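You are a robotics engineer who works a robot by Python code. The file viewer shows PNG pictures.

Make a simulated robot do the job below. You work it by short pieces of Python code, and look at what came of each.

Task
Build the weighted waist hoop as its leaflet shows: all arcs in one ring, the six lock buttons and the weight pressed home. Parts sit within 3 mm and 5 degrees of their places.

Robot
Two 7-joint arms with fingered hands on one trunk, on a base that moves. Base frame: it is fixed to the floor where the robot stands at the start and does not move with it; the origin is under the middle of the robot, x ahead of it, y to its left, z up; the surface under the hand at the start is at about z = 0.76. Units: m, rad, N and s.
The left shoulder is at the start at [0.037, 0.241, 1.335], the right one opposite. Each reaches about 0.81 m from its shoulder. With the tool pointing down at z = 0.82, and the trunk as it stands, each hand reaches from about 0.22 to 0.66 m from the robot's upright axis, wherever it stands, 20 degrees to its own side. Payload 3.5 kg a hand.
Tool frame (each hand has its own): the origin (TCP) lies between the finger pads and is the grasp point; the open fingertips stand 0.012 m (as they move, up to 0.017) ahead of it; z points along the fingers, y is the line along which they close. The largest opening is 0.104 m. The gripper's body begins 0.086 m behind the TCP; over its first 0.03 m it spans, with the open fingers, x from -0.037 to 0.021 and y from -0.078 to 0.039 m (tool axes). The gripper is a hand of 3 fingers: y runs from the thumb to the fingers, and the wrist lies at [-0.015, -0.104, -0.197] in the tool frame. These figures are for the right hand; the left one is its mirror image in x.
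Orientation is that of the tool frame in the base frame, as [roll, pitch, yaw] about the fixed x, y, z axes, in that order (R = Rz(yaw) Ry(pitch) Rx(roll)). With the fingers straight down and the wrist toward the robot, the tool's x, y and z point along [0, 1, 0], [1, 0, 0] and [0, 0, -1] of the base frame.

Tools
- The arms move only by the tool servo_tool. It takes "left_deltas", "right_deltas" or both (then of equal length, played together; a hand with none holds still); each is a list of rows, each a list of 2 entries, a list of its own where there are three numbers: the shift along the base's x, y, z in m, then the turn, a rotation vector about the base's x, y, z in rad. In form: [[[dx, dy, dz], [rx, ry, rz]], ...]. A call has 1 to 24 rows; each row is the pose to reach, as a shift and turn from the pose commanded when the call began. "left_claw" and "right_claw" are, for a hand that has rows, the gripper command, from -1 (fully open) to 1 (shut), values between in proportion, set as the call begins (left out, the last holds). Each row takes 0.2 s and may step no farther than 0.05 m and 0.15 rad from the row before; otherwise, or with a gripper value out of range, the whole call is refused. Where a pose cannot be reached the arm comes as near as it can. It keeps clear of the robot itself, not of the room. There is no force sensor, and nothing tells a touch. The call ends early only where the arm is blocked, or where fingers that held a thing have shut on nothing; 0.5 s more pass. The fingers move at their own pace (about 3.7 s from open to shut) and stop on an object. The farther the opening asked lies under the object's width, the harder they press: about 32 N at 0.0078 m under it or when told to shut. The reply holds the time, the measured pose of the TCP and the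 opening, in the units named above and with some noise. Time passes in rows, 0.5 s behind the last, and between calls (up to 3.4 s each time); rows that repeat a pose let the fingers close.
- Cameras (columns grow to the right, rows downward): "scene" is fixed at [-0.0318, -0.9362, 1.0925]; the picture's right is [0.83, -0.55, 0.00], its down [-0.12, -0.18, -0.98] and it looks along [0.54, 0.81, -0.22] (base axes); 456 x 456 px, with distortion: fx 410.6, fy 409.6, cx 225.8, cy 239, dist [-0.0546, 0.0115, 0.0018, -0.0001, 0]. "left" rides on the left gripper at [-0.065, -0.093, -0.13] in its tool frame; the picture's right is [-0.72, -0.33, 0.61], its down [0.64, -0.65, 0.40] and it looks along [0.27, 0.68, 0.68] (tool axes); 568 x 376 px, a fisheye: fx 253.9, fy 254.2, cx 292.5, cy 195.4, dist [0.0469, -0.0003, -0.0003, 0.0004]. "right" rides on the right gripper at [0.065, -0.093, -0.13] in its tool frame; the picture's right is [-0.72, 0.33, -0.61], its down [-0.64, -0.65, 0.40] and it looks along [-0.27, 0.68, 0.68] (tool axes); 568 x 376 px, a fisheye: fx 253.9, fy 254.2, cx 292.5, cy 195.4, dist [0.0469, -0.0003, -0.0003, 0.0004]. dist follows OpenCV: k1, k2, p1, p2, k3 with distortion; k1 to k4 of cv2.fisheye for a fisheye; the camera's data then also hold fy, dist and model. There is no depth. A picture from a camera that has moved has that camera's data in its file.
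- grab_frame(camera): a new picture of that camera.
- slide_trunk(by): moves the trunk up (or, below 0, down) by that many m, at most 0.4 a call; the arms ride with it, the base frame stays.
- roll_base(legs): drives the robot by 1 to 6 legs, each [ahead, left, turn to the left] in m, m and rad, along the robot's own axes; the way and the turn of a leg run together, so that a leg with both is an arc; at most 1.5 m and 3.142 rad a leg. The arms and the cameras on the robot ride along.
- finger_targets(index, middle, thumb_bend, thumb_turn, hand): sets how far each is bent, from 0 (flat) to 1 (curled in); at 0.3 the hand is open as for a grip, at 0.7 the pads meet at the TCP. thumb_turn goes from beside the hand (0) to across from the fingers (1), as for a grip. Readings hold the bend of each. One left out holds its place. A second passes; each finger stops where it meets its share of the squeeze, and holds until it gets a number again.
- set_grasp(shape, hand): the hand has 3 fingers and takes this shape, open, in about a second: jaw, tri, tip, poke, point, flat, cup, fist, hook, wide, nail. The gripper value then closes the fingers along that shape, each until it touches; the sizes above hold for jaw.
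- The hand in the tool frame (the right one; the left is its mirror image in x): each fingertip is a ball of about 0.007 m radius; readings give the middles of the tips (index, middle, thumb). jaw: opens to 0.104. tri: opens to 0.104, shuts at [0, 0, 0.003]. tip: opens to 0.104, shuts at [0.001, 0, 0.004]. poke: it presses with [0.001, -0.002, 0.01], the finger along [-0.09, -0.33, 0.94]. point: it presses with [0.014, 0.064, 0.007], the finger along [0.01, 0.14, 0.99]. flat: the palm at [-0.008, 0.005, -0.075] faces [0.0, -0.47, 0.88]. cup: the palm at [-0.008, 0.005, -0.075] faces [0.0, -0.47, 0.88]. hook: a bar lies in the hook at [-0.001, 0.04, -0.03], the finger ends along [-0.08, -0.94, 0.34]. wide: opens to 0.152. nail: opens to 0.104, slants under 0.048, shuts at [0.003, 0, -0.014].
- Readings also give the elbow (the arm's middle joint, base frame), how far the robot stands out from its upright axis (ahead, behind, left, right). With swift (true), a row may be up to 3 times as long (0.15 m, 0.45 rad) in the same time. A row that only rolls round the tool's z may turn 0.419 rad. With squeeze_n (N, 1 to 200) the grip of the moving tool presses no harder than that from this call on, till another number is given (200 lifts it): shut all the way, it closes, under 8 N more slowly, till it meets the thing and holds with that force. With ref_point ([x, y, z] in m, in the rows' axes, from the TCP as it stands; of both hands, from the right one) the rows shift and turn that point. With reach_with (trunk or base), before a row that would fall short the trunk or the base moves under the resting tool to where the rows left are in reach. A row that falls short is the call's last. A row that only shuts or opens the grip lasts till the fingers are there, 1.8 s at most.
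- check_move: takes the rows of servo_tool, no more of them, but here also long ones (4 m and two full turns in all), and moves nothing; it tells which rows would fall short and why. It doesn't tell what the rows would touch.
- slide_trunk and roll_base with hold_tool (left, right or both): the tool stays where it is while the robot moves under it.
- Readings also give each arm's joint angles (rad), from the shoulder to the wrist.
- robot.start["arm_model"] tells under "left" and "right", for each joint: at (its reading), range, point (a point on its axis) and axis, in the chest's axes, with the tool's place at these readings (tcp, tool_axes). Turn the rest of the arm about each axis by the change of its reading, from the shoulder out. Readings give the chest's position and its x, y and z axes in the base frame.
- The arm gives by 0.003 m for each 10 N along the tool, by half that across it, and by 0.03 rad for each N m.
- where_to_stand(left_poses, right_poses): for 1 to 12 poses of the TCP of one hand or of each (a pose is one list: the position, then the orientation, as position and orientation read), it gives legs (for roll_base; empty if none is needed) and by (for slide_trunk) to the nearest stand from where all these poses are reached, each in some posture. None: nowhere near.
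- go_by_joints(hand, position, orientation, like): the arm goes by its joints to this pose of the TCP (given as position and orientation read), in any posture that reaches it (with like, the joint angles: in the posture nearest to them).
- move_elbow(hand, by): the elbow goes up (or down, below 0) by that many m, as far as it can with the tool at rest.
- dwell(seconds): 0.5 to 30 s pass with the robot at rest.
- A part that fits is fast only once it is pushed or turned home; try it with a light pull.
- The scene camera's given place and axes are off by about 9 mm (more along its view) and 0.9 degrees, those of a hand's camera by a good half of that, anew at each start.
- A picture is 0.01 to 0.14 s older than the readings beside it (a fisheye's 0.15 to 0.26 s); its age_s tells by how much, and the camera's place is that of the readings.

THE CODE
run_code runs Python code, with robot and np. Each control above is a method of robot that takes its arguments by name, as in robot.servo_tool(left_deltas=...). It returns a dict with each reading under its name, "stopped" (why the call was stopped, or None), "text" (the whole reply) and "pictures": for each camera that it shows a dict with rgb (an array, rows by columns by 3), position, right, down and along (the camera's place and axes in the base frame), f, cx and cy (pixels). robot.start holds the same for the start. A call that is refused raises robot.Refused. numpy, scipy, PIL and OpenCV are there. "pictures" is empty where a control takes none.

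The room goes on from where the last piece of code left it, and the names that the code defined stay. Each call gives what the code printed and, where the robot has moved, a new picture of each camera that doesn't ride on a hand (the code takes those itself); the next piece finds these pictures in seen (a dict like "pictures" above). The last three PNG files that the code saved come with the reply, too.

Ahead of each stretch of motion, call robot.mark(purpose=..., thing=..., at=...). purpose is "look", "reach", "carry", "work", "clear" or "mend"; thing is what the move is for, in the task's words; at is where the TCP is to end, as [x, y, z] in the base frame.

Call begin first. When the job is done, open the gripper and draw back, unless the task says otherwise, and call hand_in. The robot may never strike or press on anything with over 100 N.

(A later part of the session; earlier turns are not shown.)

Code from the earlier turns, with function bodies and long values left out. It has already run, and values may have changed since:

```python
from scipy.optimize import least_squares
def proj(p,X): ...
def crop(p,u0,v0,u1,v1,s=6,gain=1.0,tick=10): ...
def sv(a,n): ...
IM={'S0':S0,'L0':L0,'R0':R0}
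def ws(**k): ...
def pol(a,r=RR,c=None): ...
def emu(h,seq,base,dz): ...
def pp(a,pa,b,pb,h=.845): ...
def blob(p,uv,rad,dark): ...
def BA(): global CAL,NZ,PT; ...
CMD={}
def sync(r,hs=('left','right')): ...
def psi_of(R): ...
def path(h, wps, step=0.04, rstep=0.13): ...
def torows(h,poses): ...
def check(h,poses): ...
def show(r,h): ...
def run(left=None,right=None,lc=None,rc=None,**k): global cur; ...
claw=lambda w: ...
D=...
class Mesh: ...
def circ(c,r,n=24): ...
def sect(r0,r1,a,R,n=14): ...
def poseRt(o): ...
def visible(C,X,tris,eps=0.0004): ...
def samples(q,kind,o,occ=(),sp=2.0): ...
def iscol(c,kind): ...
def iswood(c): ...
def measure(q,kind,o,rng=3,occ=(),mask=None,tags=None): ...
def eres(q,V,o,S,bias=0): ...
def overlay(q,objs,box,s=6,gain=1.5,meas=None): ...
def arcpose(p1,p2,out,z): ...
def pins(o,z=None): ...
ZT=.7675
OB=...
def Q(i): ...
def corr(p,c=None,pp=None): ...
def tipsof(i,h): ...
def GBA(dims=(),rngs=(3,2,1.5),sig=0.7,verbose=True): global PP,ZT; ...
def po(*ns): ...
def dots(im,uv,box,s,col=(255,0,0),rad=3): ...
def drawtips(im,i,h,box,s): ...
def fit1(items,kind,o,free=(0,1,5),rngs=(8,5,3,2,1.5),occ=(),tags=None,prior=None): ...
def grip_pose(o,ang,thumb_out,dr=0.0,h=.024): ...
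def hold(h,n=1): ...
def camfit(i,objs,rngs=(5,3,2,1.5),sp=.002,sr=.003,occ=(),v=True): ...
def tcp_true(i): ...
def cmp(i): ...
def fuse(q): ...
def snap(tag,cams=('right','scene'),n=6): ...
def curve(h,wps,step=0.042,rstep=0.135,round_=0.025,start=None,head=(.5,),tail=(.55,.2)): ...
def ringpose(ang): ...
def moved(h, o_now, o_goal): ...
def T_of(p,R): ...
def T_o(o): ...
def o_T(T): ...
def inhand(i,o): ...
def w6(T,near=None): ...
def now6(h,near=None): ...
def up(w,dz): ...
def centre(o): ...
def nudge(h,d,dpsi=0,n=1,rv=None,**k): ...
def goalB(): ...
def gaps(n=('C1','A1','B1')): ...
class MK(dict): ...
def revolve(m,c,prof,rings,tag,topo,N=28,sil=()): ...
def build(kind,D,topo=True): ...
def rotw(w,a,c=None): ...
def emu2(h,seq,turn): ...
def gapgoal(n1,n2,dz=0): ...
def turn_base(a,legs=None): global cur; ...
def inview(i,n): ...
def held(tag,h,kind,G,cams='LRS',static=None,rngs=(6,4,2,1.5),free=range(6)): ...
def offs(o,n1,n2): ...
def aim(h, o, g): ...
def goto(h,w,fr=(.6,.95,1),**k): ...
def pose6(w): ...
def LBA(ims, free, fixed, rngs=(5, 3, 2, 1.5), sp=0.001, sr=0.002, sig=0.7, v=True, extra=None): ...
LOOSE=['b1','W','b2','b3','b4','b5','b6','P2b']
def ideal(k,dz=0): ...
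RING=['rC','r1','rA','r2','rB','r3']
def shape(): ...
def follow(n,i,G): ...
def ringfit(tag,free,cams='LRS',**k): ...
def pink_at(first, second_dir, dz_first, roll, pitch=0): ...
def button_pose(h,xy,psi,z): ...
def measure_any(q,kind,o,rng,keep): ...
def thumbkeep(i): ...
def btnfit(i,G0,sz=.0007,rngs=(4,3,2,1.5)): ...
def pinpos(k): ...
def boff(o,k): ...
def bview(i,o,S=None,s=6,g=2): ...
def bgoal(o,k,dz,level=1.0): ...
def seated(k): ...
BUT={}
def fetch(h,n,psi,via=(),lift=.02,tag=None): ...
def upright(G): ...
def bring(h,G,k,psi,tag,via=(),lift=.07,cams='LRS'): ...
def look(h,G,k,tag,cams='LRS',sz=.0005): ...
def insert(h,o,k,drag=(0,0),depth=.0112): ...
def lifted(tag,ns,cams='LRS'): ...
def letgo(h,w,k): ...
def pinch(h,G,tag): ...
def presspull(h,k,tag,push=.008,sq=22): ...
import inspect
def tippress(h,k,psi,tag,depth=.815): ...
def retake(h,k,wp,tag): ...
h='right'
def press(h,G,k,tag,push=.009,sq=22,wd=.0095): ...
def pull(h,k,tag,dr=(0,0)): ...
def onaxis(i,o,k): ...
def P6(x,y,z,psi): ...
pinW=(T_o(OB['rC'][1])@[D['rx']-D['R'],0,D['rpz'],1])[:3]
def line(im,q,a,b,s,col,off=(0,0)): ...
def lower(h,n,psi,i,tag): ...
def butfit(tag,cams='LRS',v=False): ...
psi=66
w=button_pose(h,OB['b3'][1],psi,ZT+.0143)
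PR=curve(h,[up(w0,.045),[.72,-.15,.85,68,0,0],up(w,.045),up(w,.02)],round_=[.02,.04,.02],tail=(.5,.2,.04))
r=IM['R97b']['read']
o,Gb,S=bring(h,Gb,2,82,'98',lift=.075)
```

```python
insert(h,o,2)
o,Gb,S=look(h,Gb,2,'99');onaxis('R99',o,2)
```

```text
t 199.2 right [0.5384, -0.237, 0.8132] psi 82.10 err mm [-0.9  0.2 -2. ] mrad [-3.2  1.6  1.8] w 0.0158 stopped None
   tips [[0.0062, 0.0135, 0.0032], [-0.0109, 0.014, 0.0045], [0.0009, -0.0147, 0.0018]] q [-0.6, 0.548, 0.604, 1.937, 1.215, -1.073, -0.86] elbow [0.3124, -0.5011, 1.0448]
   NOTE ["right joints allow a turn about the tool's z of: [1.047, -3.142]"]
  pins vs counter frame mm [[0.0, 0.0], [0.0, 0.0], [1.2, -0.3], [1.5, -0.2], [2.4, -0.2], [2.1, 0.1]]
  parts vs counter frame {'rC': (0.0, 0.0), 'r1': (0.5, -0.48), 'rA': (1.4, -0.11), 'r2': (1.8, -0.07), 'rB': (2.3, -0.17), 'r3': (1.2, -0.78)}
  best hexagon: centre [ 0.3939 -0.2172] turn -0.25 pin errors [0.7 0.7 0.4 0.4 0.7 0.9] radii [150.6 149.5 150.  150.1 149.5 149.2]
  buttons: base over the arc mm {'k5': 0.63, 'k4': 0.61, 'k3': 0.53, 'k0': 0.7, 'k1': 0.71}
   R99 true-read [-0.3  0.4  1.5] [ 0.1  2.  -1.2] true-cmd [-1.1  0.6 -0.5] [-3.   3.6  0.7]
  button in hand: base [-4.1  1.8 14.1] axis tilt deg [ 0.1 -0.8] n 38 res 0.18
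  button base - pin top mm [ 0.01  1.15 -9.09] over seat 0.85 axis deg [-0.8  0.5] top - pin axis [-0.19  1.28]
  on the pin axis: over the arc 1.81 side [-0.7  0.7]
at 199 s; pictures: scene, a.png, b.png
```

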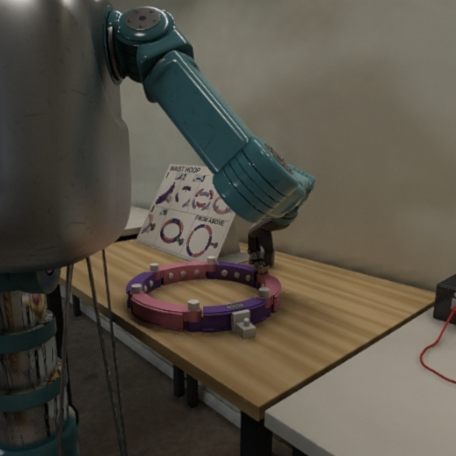

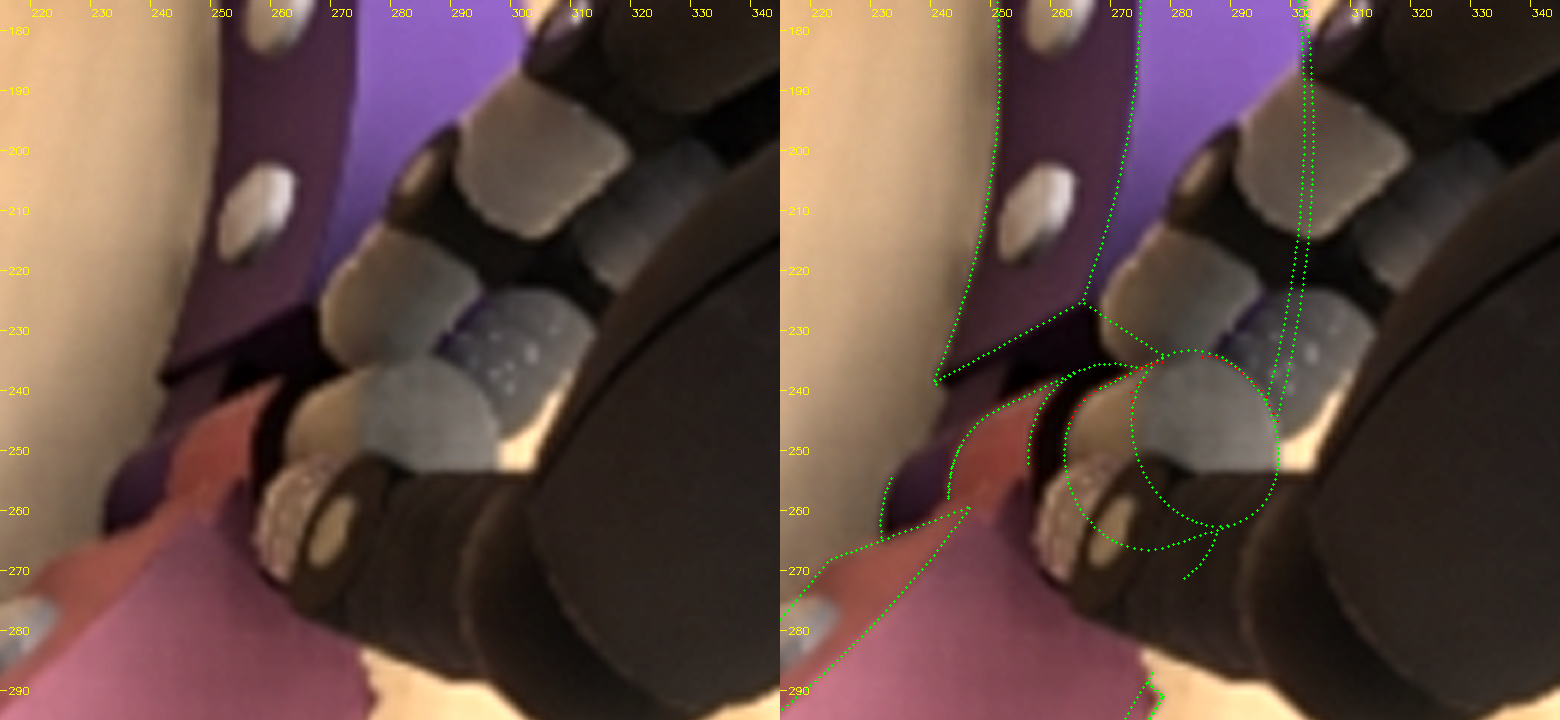

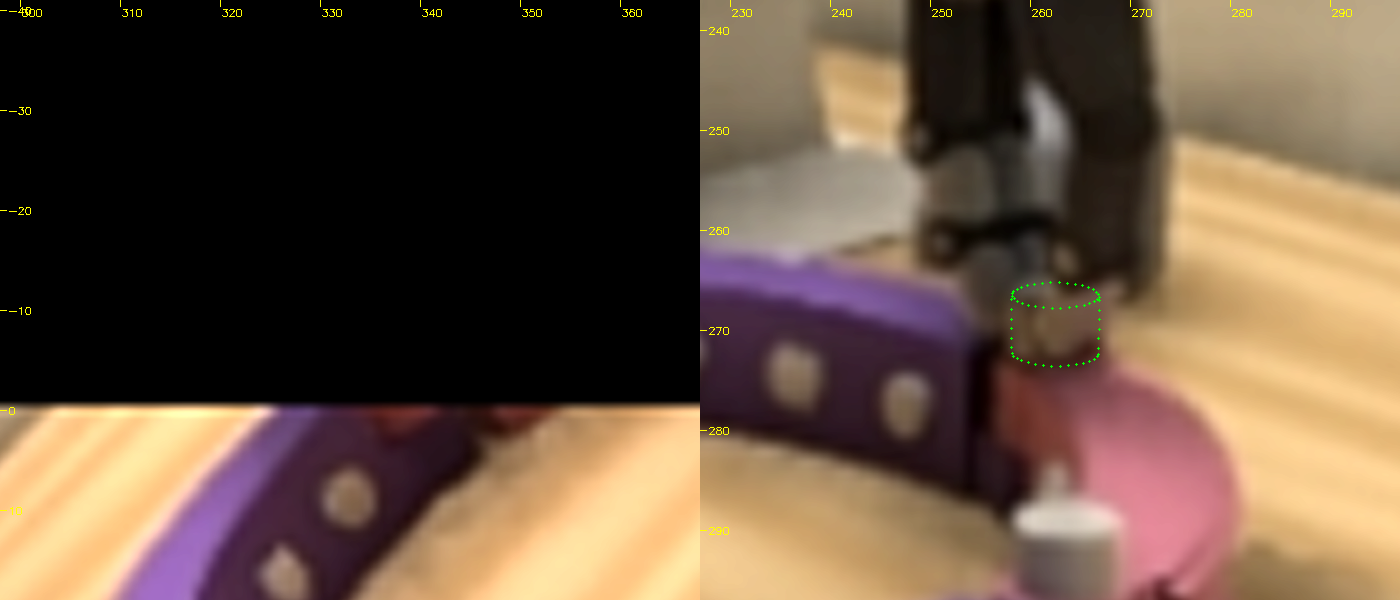

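```python
o,Gb,S=press(h,Gb,2,'100',push=.0095);onaxis('R100',o,2)
```

```text
t 200.3 right [0.5381, -0.236, 0.8108] psi 82.10 err mm [-1.2  1.2  5.1] mrad [-0.3  0.2  1.9] w 0.014 stopped None
   tips [[0.0073, 0.0103, 0.0021], [-0.0109, 0.0133, 0.0024], [0.0016, -0.0132, 0.002]] q [-0.586, 0.532, 0.602, 1.923, 1.21, -1.075, -0.881] elbow [0.3096, -0.4982, 1.046]
   NOTE ["right joints allow a turn about the tool's z of: [1.047, -3.142]"]
  pins vs counter frame mm [[0.0, 0.0], [0.0, 0.0], [1.5, -0.6], [1.5, -0.6], [2.4, -0.4], [1.8, 0.1]]
  parts vs counter frame {'rC': (0.0, 0.0), 'r1': (0.7, -0.54), 'rA': (1.7, -0.0), 'r2': (2.0, -0.13), 'rB': (2.2, -0.29), 'r3': (1.0, -0.69)}
  best hexagon: centre [ 0.3938 -0.2173] turn -0.28 pin errors [0.7 0.8 0.6 0.3 0.7 0.7] radii [150.5 149.3 150.4 149.9 149.4 149.4]
  buttons: base over the arc mm {'k5': 0.71, 'k4': 0.62, 'k3': 0.51, 'k0': 0.67, 'k1': 0.66}
   R100 true-read [ 0.  -0.6  0.1] [ 0.6  0.7 -1.2] true-cmd [-1.1  0.6  5.3] [0.3 0.9 0.7]
  button in hand: base [-5.7  2.3 12.3] axis tilt deg [-2.9 -1.5] n 41 res 0.31
  button base - pin top mm [  1.33   1.51 -11.07] over seat -1.12 axis deg [ 1.9 -0.8] top - pin axis [1.78 1.32]
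  on the pin axis: over the arc 1.42 side [ 0.1 -0.1]
at 200 s; pictures: scene, a.png, b.png
```

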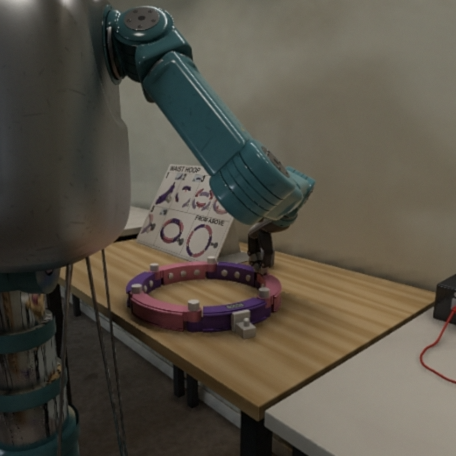

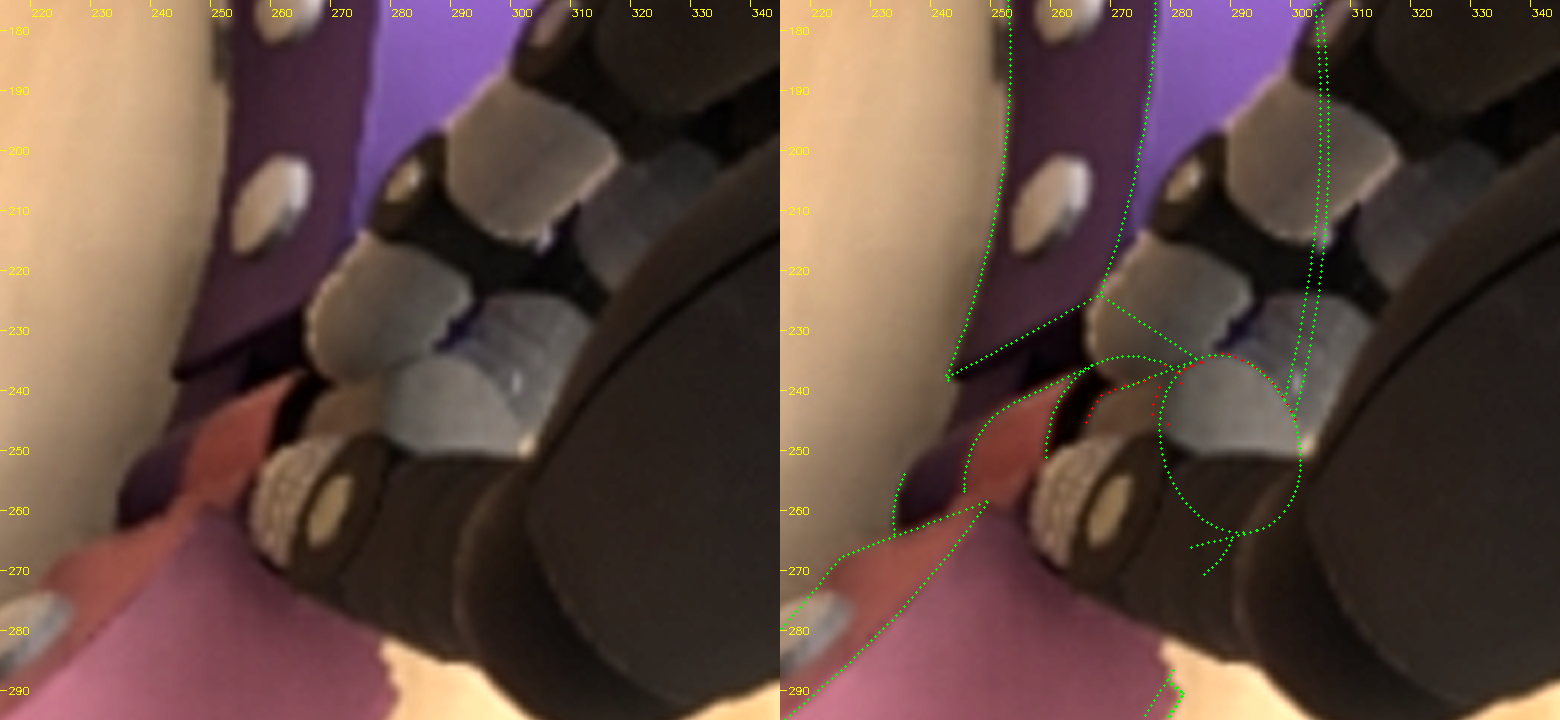

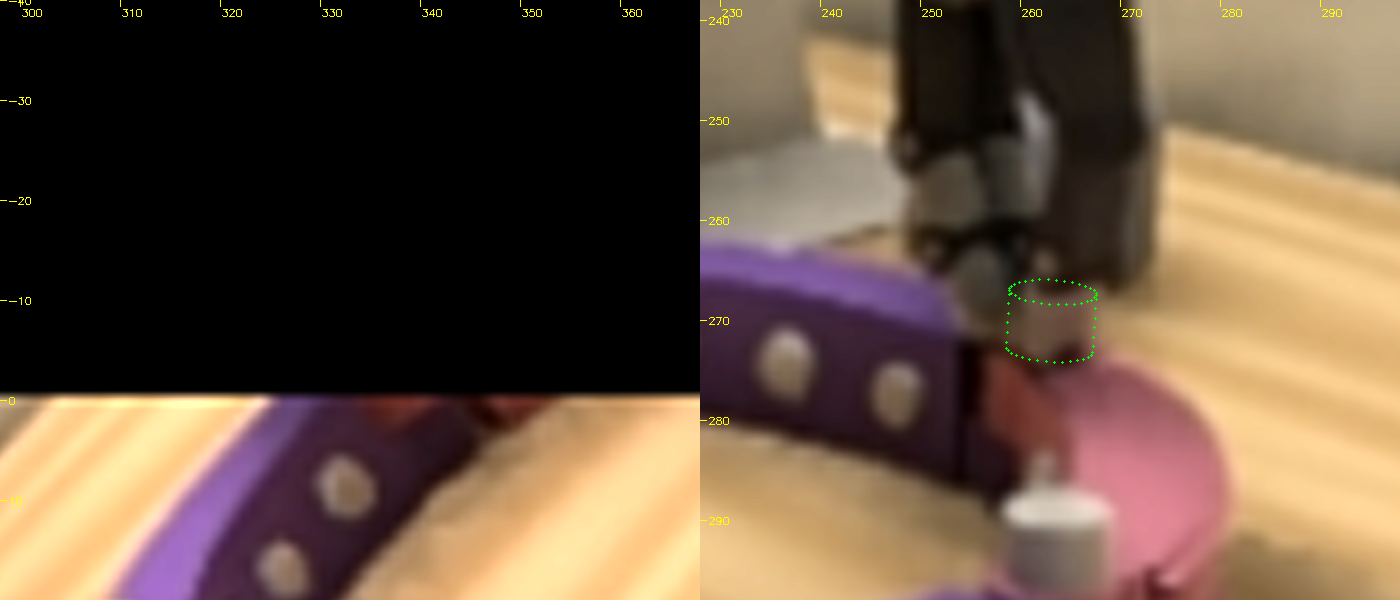

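```python
w=now6(h);w[2]=.8112
run(right=[pose6(up(w,-.002)),pose6(w)])
run(right=hold(h),rc=claw(.028))
OB['k2']=('button',seated(2));BUT['k2']=2
snap('101',('left','right','scene'));butfit('101');cmp('R101')
sv(bview('R101',OB['k2'][1]),'a.png')
```

```text
t 201.0 right [0.5378, -0.2354, 0.8126] psi 82.10 err mm [-1.5  1.8  1.4] mrad [-1.2  1.3  1.9] w 0.0141 stopped None
   tips [[0.0059, 0.0098, 0.0031], [-0.0107, 0.015, 0.0026], [0.0026, -0.0113, 0.0023]] q [-0.592, 0.534, 0.606, 1.93, 1.211, -1.08, -0.876] elbow [0.3096, -0.4988, 1.0441]
   NOTE ["right joints allow a turn about the tool's z of: [1.047, -3.142]"]
t 202.5 right [0.5387, -0.2369, 0.8129] psi 82.10 err mm [-0.6  0.3  1.7] mrad [-1.1  2.3  1.9] w 0.0282 stopped None
   tips [[0.006, 0.0191, 0.0041], [-0.011, 0.0235, 0.0042], [0.0, -0.0239, 0.0033]] q [-0.59, 0.536, 0.606, 1.925, 1.213, -1.082, -0.878] elbow [0.3096, -0.5017, 1.0424]
   NOTE ["right joints allow a turn about the tool's z of: [1.047, -3.142]"]
  pins vs counter frame mm [[0.0, 0.0], [0.0, 0.0], [3.4, -1.6], [4.9, -1.0], [5.4, -0.5], [3.4, 1.0]]
  parts vs counter frame {'rC': (0.0, 0.0), 'r1': (1.9, -1.28), 'rA': (4.5, -0.61), 'r2': (5.1, -0.27), 'rB': (4.7, -0.95), 'r3': (1.9, -1.41)}
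  best hexagon: centre [ 0.3943 -0.2164] turn -0.76 pin errors [1.5 1.5 1.1 0.7 1.2 0.7] radii [151.4 148.6 150.7 150.7 148.9 149.6]
  buttons: base over the arc mm {'k5': 0.63, 'k4': 0.51, 'k3': 0.55, 'k0': 0.52, 'k1': 0.91, 'k2': 0.29}
   R101 true-read [-0.4 -0.9 -1.7] [-1.4  2.9 -1.4] true-cmd [-1.  -0.6 -0. ] [-2.4  5.2  0.5]
at 203 s; pictures: scene, a.png
```

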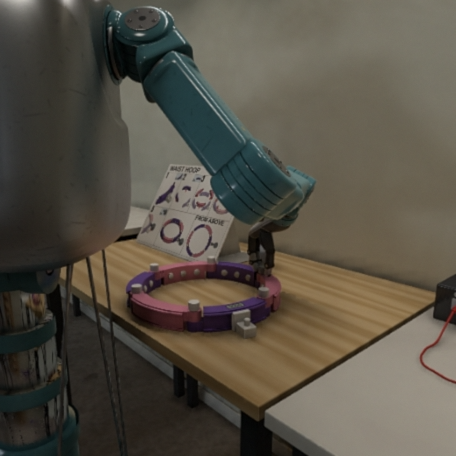

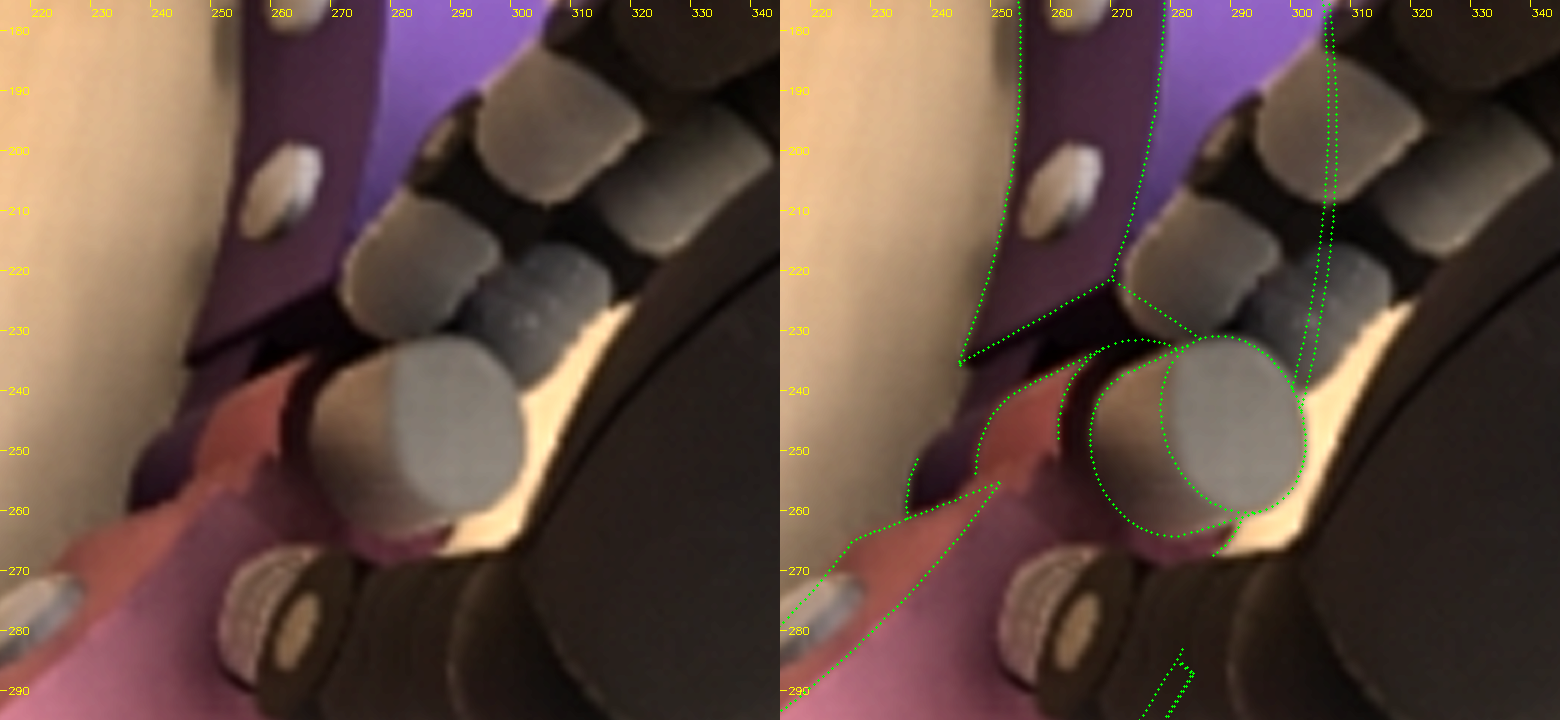

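```python
p2goal=pinpos(2)[:2]+[-.00125,-.0016];print(pinpos(2),p2goal)
Gb=inhand('R101',OB['k2'][1]);print(np.round(Gb[:3,3]*1e3,1))
p,R=CMD[h];d=Gb[:3,3]-[-.003,.001,.0138]
run(right=[(p+R@d*.8,R)]+[(p+R@d,R)]*4,rc=claw(.0125),squeeze_n=14)
snap('102',('left','right','scene'));butfit('102');cmp('R102');print(pinpos(2))
sv(bview('R102',OB['k2'][1]),'a.png')
```

```text
[ 0.5439 -0.2352  0.8097] [ 0.5426 -0.2368]
[-5.   3.7 11.1]
t 204.1 right [0.5399, -0.2348, 0.8116] psi 82.10 err mm [-1.6 -0.  -2.3] mrad [-3.   2.6  1.8] w 0.0161 stopped None
   tips [[0.006, 0.0109, 0.0029], [-0.0107, 0.0162, 0.0028], [-0.0002, -0.0134, 0.0026]] q [-0.583, 0.541, 0.602, 1.927, 1.208, -1.084, -0.869] elbow [0.3105, -0.4977, 1.0417]
   NOTE ["right joints allow a turn about the tool's z of: [1.047, -3.142]"]
  pins vs counter frame mm [[-0.0, 0.0], [0.0, 0.0], [7.0, -4.3], [9.4, -3.2], [9.6, -0.8], [5.6, 2.1]]
  parts vs counter frame {'rC': (0.0, 0.0), 'r1': (4.2, -2.96), 'rA': (9.3, -1.01), 'r2': (9.7, -0.77), 'rB': (8.1, -1.87), 'r3': (3.3, -2.35)}
  best hexagon: centre [ 0.3949 -0.2161] turn -1.54 pin errors [2.5 3.1 2.3 0.9 1.5 0.8] radii [152.3 147.  152.1 150.7 148.5 150. ]
  buttons: base over the arc mm {'k5': 0.7, 'k4': 0.5, 'k3': 0.58, 'k0': 0.56, 'k1': 0.88, 'k2': 2.99}
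   R102 true-read [-0.3 -0.4  1. ] [ 0.   1.7 -1.2] true-cmd [-1.9 -0.4 -1.3] [-3.   4.3  0.6]
[ 0.5459 -0.2346  0.8097]
at 204 s; pictures: scene, a.png
```

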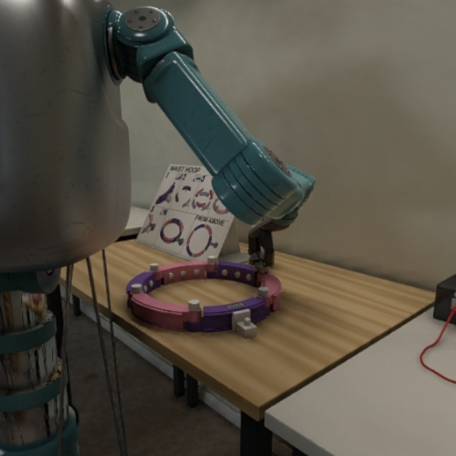

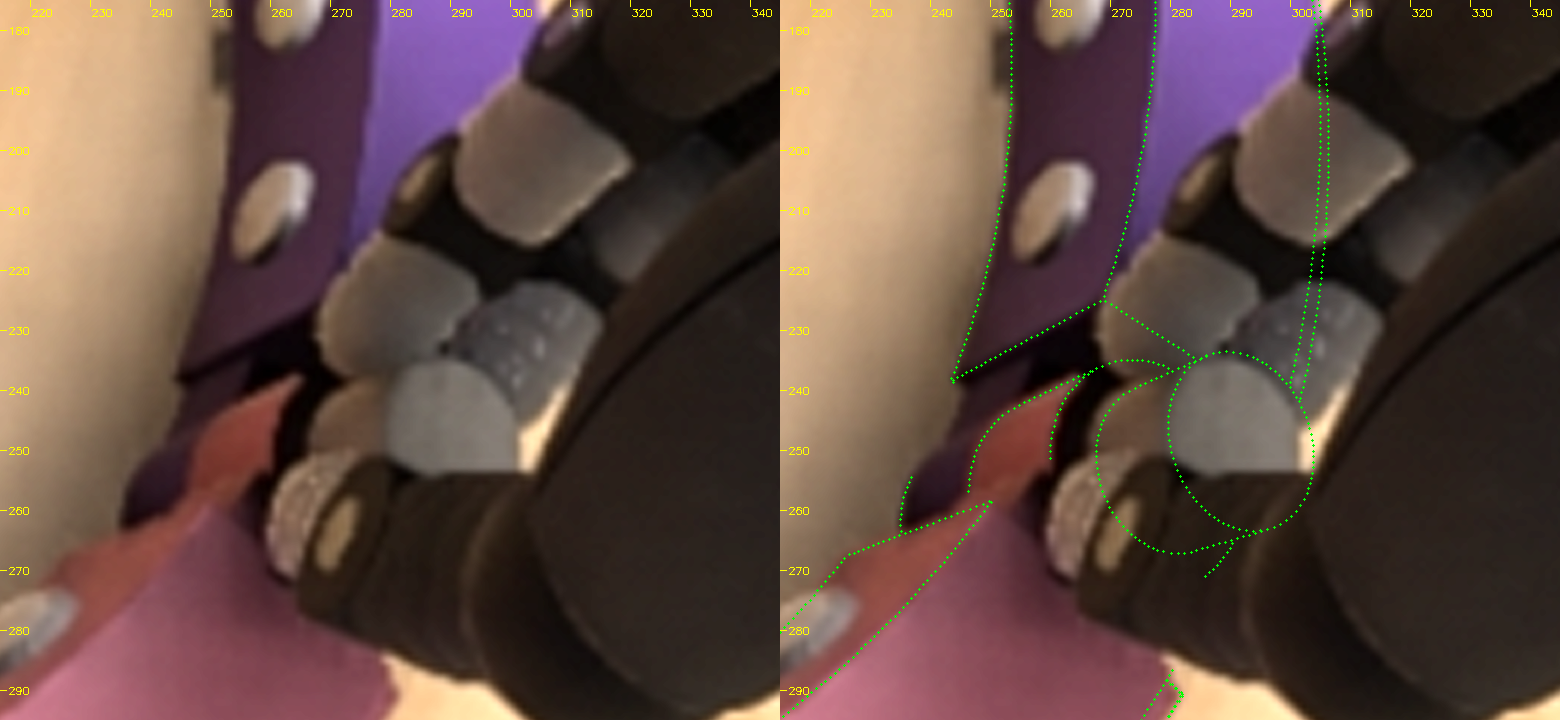

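```python
OB['k2']=('button',seated(2));del BUT['k2']
w=now6(h);dr=np.r_[p2goal-pinpos(2)[:2],0,0,0,0];print(dr)
run(right=[pose6(v) for v in(up(w,.002),up(w,.0035)+dr*.5,up(w,.0037)+dr)])
snap('103',('left','right','scene'));lifted('103',[RING[1],RING[2]]);cmp('R103');print(pinpos(2))
sv(np.hstack([crop(IM[i],235,250,295,305,10,2) for i in('S102','S103')]),'b.png')
```

```text
[-0.0032 -0.0022  0.      0.      0.      0.    ]
t 205.2 right [0.5374, -0.2361, 0.8156] psi 82.10 err mm [-0.9  0.9 -2. ] mrad [-3.   2.6  1.8] w 0.0139 stopped None
   tips [[0.0065, 0.0118, 0.0044], [-0.0111, 0.0158, 0.0038], [-0.0003, -0.0137, 0.0032]] q [-0.597, 0.538, 0.613, 1.943, 1.211, -1.087, -0.864] elbow [0.3077, -0.5013, 1.0443]
   NOTE ["right joints allow a turn about the tool's z of: [1.047, -3.142]"]
  ends over the table mm {'r1': [-0.2, 3.2], 'rA': [3.1, -0.1]}
  pins vs counter frame mm [[0.0, 0.0], [0.0, 0.0], [4.6, -3.5], [6.3, -2.7], [6.0, -0.4], [3.8, 1.3]]
  parts vs counter frame {'rC': (0.0, 0.0), 'r1': (2.0, -1.81), 'rA': (6.5, -0.73), 'r2': (6.0, -0.55), 'rB': (5.2, -1.05), 'r3': (2.2, -1.56)}
  best hexagon: centre [ 0.3946 -0.2172] turn -1.06 pin errors [1.5 2.2 1.5 0.7 0.6 0.6] radii [151.4 147.8 151.4 150.3 149.4 149.9]
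   R103 true-read [ 0.4 -1.   0.1] [-0.6  1.9 -0.2] true-cmd [-0.5 -0.2 -1.9] [-3.6  4.5  1.6]
[ 0.5447 -0.2372  0.8097]
at 205 s; pictures: scene, b.png
```

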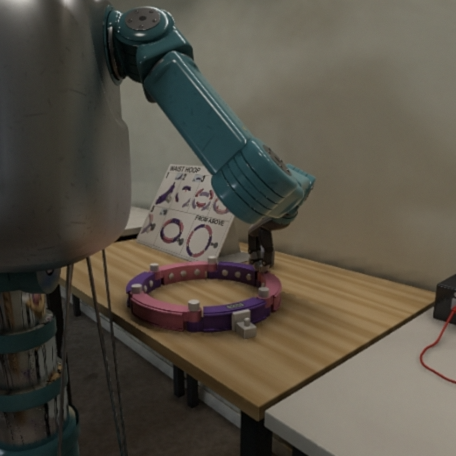

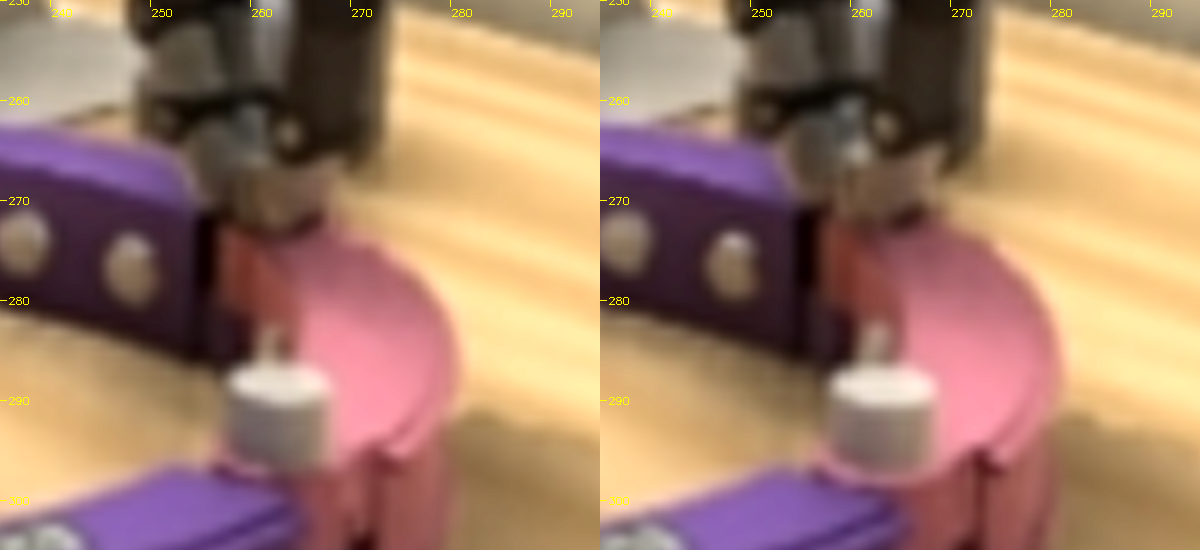

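```python
def bestshift(k):
    P_=np.array([pinpos(j)[:2] for j in range(6)])
    def mv(d):
        X=P_.copy();X[k]+=d
        for s in(-1,1):
            a,b=(k+s)%6,(k+2*s)%6;u=P_[k]-P_[a];v=P_[a]-P_[b]
            X[a]+=np.linalg.solve([u,v],[u@d,0])
        return X
    def err(d):
        X=mv(d);z=X[:,0]+1j*X[:,1];e=z[1]-z[0];I_=z[0]+np.r_[0,np.cumsum(e*np.exp(1j*np.pi/3*np.arange(5)))]
        return np.r_[(z-I_).real,(z-I_).imag]*1e3
    r=least_squares(err,[0,0],x_scale=1e-3);print('  shift pin',k,np.round(r.x*1e3,2),'left',np.round(np.hypot(*r.fun.reshape(2,-1)),1));return r.x
d=bestshift(2);w=now6(h);dr=np.r_[d,0,0,0,0]
run(right=[pose6(v) for v in(w+dr*.7,up(w,-.001)+dr,up(w,-.004)+dr)])
snap('104',('left','right','scene'));butfit('104');cmp('R104');print(pinpos(2));bestshift(2)
```

```text
shift pin 2 [-1.99 -2.43] left [0.  0.  0.  0.2 0.5 0.5]
t 206.4 right [0.5358, -0.2385, 0.8126] psi 82.10 err mm [-0.5  0.9 -1. ] mrad [-3.   2.6  1.8] w 0.0135 stopped None
   tips [[0.0058, 0.0113, 0.0034], [-0.0111, 0.0158, 0.0038], [0.0014, -0.0139, 0.0028]] q [-0.602, 0.531, 0.613, 1.937, 1.215, -1.082, -0.876] elbow [0.3074, -0.4999, 1.044]
   NOTE ["right joints allow a turn about the tool's z of: [1.047, -3.142]"]
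  pins vs counter frame mm [[0.0, 0.0], [0.0, 0.0], [1.1, -2.3], [2.0, -1.9], [2.4, -0.2], [1.8, 0.2]]
  parts vs counter frame {'rC': (0.0, 0.0), 'r1': (1.5, -0.85), 'rA': (2.7, -0.38), 'r2': (2.5, -0.51), 'rB': (2.2, -0.28), 'r3': (1.1, -0.71)}
  best hexagon: centre [ 0.3939 -0.218 ] turn -0.47 pin errors [0.2 1.2 0.3 0.5 0.  0.5] radii [150.2 148.9 150.1 149.5 150.  149.5]
  buttons: base over the arc mm {'k5': 0.73, 'k4': 0.59, 'k3': 0.7, 'k0': 0.63, 'k1': -0.39}
   R104 true-read [-0.2 -2.2  1.5] [-1.9 -0.2 -1.5] true-cmd [-0.7 -1.3  0.5] [-4.9  2.4  0.4]
[ 0.5425 -0.239   0.8097]
  shift pin 2 [-1.16 -0.55] left [0.  0.  1.2 0.4 0.1 0.7]
at 206 s; pictures: scene
```

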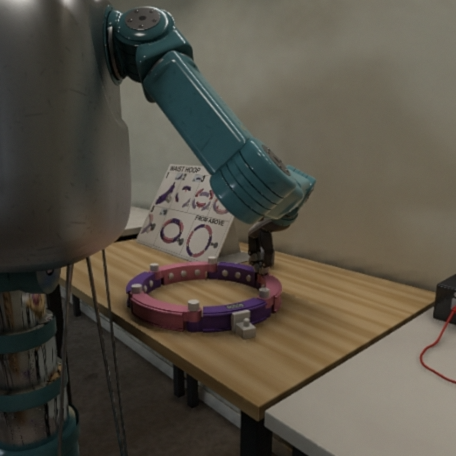

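```python
nudge(h,[-1.3,-.7,0],n=1)
w=now6(h)
robot.mark(purpose='clear',thing='lock button',at=[float(w[0]),float(w[1]),.85])
run(right=hold(h),rc=claw(.030))
BUT['k2']=2;OB['k2']=('button',seated(2));OB['k1']=('button',seated(1))
snap('105',('left','right','scene'));butfit('105');cmp('R105');print(pinpos(2));bestshift(2)
sv(overlay(Q('R105'),[OB[n] for n in RING+list(BUT)+LOOSE],(0,0,568,376),2,1.5),'a.png')
sv(crop(IM['L105'],90,0,300,150,7,1.8),'b.png')
```

```text
t 207.1 right [0.534, -0.2393, 0.8132] psi 82.10 err mm [-1.   0.8 -0.4] mrad [-3.   2.6  1.8] w 0.014 stopped None
   tips [[0.0062, 0.0119, 0.0039], [-0.0111, 0.0158, 0.0038], [0.0003, -0.0146, 0.0027]] q [-0.607, 0.529, 0.614, 1.943, 1.213, -1.08, -0.876] elbow [0.305, -0.5003, 1.0431]
   NOTE ["right joints allow a turn about the tool's z of: [1.047, -3.142]"]
t 208.3 right [0.534, -0.2396, 0.813] psi 82.10 err mm [-1.   0.5 -0.6] mrad [-3.   2.6  1.8] w 0.0294 stopped None
   tips [[0.0067, 0.0217, 0.0034], [-0.0108, 0.0225, 0.0047], [0.0002, -0.0219, 0.0033]] q [-0.607, 0.527, 0.614, 1.941, 1.213, -1.08, -0.878] elbow [0.305, -0.5003, 1.0431]
   NOTE ["right joints allow a turn about the tool's z of: [1.047, -3.142]"]
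  pins vs counter frame mm [[0.0, 0.0], [0.0, 0.0], [-0.3, 0.1], [0.4, 0.3], [0.5, 0.4], [1.2, -0.1]]
  parts vs counter frame {'rC': (0.0, 0.0), 'r1': (0.0, 0.15), 'rA': (0.1, -0.27), 'r2': (0.4, 0.09), 'rB': (0.8, 0.33), 'r3': (0.7, -0.38)}
  best hexagon: centre [ 0.3938 -0.2181] turn -0.04 pin errors [0.3 0.2 0.6 0.3 0.3 0.9] radii [150.3 150.  149.4 150.2 150.2 149.1]
  buttons: base over the arc mm {'k5': 0.54, 'k4': 0.53, 'k3': 0.51, 'k0': 0.66, 'k1': 0.88, 'k2': 0.03}
   R105 true-read [ 0.9 -0.3 -0. ] [-1.8  1.4 -0.2] true-cmd [-0.1  0.2 -0.6] [-4.9  4.   1.7]
[ 0.5418 -0.239   0.8097]
  shift pin 2 [ 0.35 -0.61] left [0.  0.  0.2 0.3 0.5 0.9]
at 208 s; pictures: scene, a.png, b.png
```

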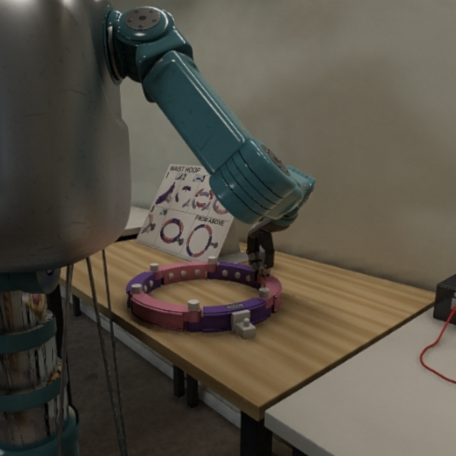

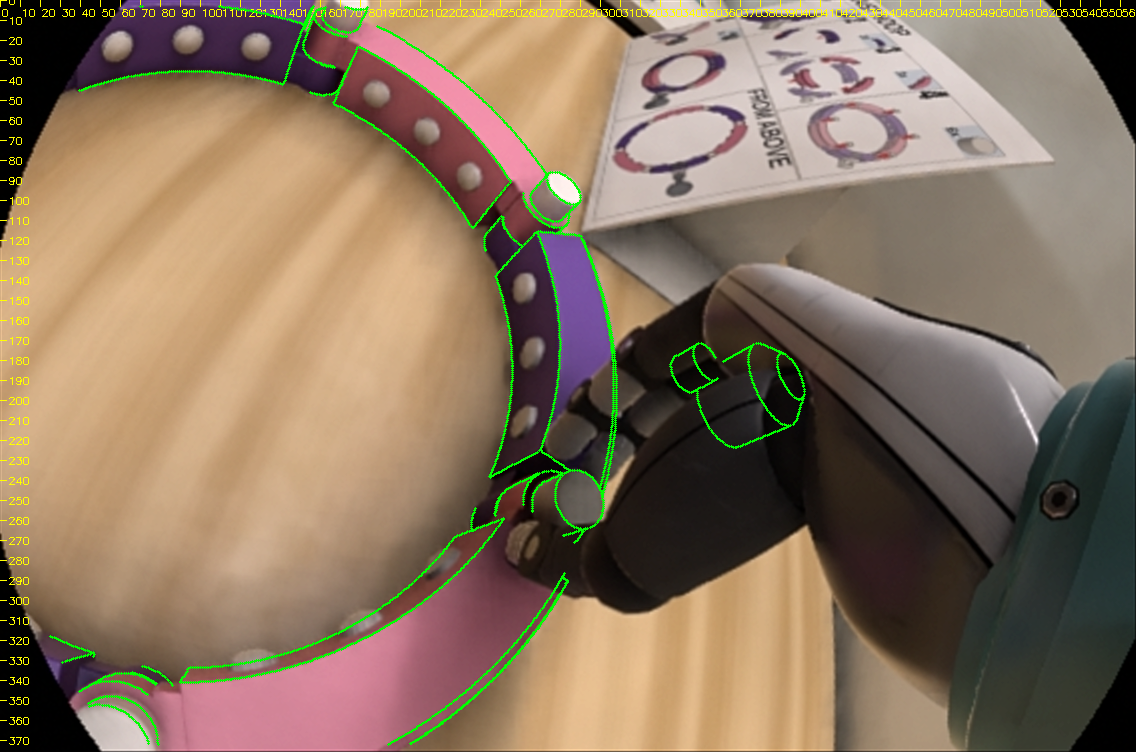

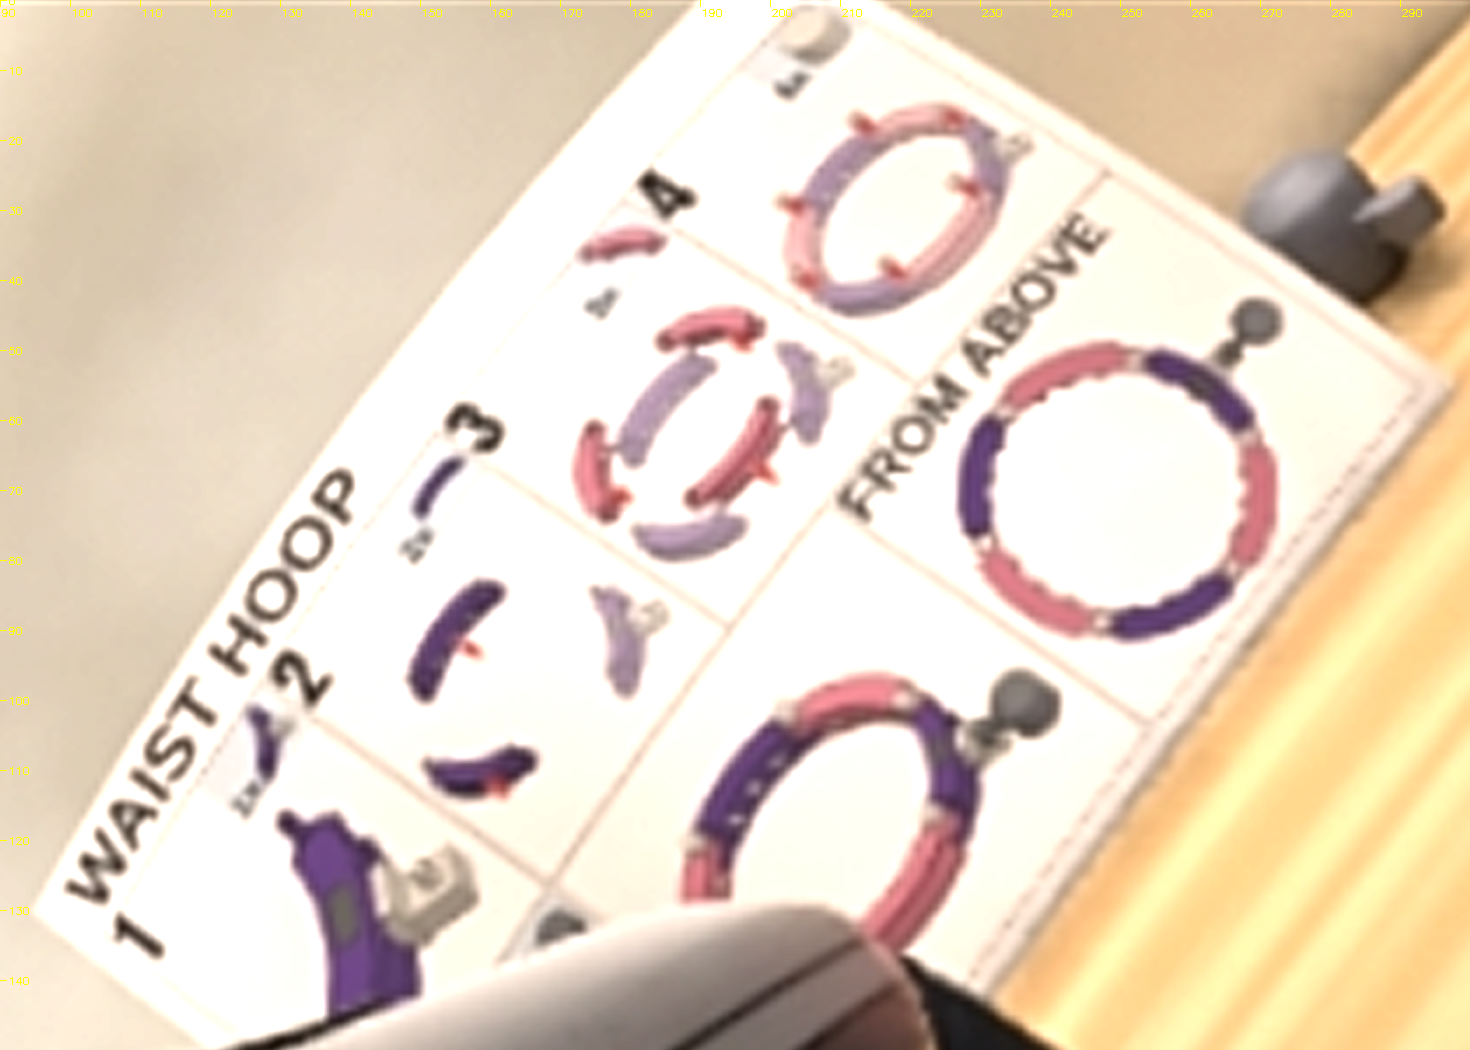

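```python
oW=OB['W'][1];psi=105.4
wg=button_pose(h,oW,psi,ZT+.034);wg[:2]+=[.0009,.0003]
w0=now6(h,psi)
PR=curve(h,[up(w0,.045),up(wg,.06),wg],step=.032,round_=[.02,.025],tail=(.5,.2,.04))
print(len(PR),np.round([np.r_[p,psi_of(R)] for p,R in PR],3),check(h,PR))
def wgoal(dz=0):
    T=T_o(OB['rC'][1]);g=OB['rC'][1].copy();g[:3]=(T@[D['rx']-D['R']+D['wd'],0,dz,1])[:3];return g
g=wgoal();wp=w6(T_o(g)@np.linalg.inv(T_o(oW))@T_of(*pose6(wg)),0);print(g,wp)
PC=curve(h,[up(wg,.03),[.66,-.25,wg[2]+.035,70,0,0],[.54,-.44,wg[2]+.035,25,0,0],up(wp,.025)+[.02,-.008,0,0,0,0],up(wp,.017)],round_=[.02,.08,.08,.01],start=pose6(wg),tail=(.5,.2,.04))
Gw=np.linalg.inv(T_of(*pose6(wg)))@T_o(oW);cen=np.array([.3938,-.2181])
for p,R in PC:
    s=(T_of(p,R)@Gw@[-D['wd'],0,D['s0'],1])[:3];print(np.round(p,3),round(psi_of(R)),'socket r %.3f z %.3f'%(np.linalg.norm(s[:2]-cen),s[2]-ZT),'in counter frame',np.round((np.linalg.inv(T_o(OB['rC'][1]))@np.r_[s,1])[:2],3))
print(check(h,PR[::3]+[PR[-1]]+PC[1::2]+[PC[-1],pose6(wp)]))
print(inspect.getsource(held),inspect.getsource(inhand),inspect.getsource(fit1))
u=np.round(proj(Q('R77'),pinW)).astype(int)
sv(np.hstack([crop(IM['R77'],u[0]-40,u[1]-40,u[0]+40,u[1]+30,9,1.3),crop(IM['S105'],215,290,275,342.5,12,1.6) if 0 else crop(IM['S105'],205,280,285,350,9,1.6)]),'a.png')
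```

```text
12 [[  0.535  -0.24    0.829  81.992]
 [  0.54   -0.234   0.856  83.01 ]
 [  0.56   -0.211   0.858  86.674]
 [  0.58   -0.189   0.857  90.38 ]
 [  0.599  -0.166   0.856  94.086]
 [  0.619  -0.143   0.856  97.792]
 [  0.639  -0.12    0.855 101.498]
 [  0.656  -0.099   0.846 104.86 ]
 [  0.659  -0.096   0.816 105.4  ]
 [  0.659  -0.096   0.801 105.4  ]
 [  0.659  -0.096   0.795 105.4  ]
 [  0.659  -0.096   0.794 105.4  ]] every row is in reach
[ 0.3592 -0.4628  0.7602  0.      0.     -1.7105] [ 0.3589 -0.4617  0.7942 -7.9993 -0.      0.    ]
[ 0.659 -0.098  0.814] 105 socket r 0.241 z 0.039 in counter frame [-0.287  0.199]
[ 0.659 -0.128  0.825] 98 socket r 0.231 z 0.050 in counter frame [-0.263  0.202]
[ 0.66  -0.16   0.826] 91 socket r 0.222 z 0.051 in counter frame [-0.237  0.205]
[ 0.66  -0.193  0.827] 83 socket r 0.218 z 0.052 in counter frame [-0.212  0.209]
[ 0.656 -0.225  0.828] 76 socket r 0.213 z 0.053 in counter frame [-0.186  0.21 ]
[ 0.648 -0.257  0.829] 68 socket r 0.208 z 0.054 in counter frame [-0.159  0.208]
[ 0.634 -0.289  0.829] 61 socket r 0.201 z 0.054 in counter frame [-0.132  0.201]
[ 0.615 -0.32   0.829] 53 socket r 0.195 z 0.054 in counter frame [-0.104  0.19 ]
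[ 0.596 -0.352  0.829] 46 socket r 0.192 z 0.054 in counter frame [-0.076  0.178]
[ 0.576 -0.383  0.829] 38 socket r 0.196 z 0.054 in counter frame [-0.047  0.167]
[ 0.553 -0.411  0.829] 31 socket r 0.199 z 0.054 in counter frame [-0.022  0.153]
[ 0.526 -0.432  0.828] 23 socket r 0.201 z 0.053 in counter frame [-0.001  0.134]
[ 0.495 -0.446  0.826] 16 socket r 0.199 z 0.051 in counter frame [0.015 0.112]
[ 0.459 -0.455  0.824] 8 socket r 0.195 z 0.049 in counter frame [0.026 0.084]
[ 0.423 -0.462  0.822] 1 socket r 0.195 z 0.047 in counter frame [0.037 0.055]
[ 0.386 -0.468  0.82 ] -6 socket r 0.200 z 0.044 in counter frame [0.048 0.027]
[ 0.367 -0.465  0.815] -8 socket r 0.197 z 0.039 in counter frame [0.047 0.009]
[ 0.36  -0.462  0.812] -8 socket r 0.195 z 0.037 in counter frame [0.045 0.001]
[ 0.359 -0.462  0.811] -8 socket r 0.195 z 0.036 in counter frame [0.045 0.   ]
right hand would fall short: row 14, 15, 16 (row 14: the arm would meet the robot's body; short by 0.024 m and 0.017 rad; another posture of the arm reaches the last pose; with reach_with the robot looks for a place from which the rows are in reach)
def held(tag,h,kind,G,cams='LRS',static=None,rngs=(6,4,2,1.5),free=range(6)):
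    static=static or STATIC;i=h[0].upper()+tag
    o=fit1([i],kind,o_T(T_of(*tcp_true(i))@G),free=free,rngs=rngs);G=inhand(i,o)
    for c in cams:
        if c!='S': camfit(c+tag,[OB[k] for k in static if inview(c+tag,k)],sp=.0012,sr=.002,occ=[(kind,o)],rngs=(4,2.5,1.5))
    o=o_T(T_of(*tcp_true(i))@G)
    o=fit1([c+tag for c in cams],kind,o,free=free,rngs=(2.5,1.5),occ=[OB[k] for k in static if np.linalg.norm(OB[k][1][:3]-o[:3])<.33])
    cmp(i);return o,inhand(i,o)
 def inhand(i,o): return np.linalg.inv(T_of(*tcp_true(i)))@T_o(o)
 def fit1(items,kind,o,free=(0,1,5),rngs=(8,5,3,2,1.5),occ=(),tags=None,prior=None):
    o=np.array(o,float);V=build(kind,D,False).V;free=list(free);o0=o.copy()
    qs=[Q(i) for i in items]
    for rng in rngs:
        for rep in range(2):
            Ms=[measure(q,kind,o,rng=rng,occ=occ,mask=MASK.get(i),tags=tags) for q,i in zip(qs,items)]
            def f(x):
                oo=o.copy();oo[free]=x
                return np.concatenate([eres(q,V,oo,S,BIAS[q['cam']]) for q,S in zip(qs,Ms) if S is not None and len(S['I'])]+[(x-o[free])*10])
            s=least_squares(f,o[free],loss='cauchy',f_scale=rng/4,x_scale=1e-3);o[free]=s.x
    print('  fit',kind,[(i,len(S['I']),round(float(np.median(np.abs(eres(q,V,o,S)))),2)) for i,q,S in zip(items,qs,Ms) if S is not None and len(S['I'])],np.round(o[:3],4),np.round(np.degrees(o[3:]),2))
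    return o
at 208 s; pictures: scene, a.png
```

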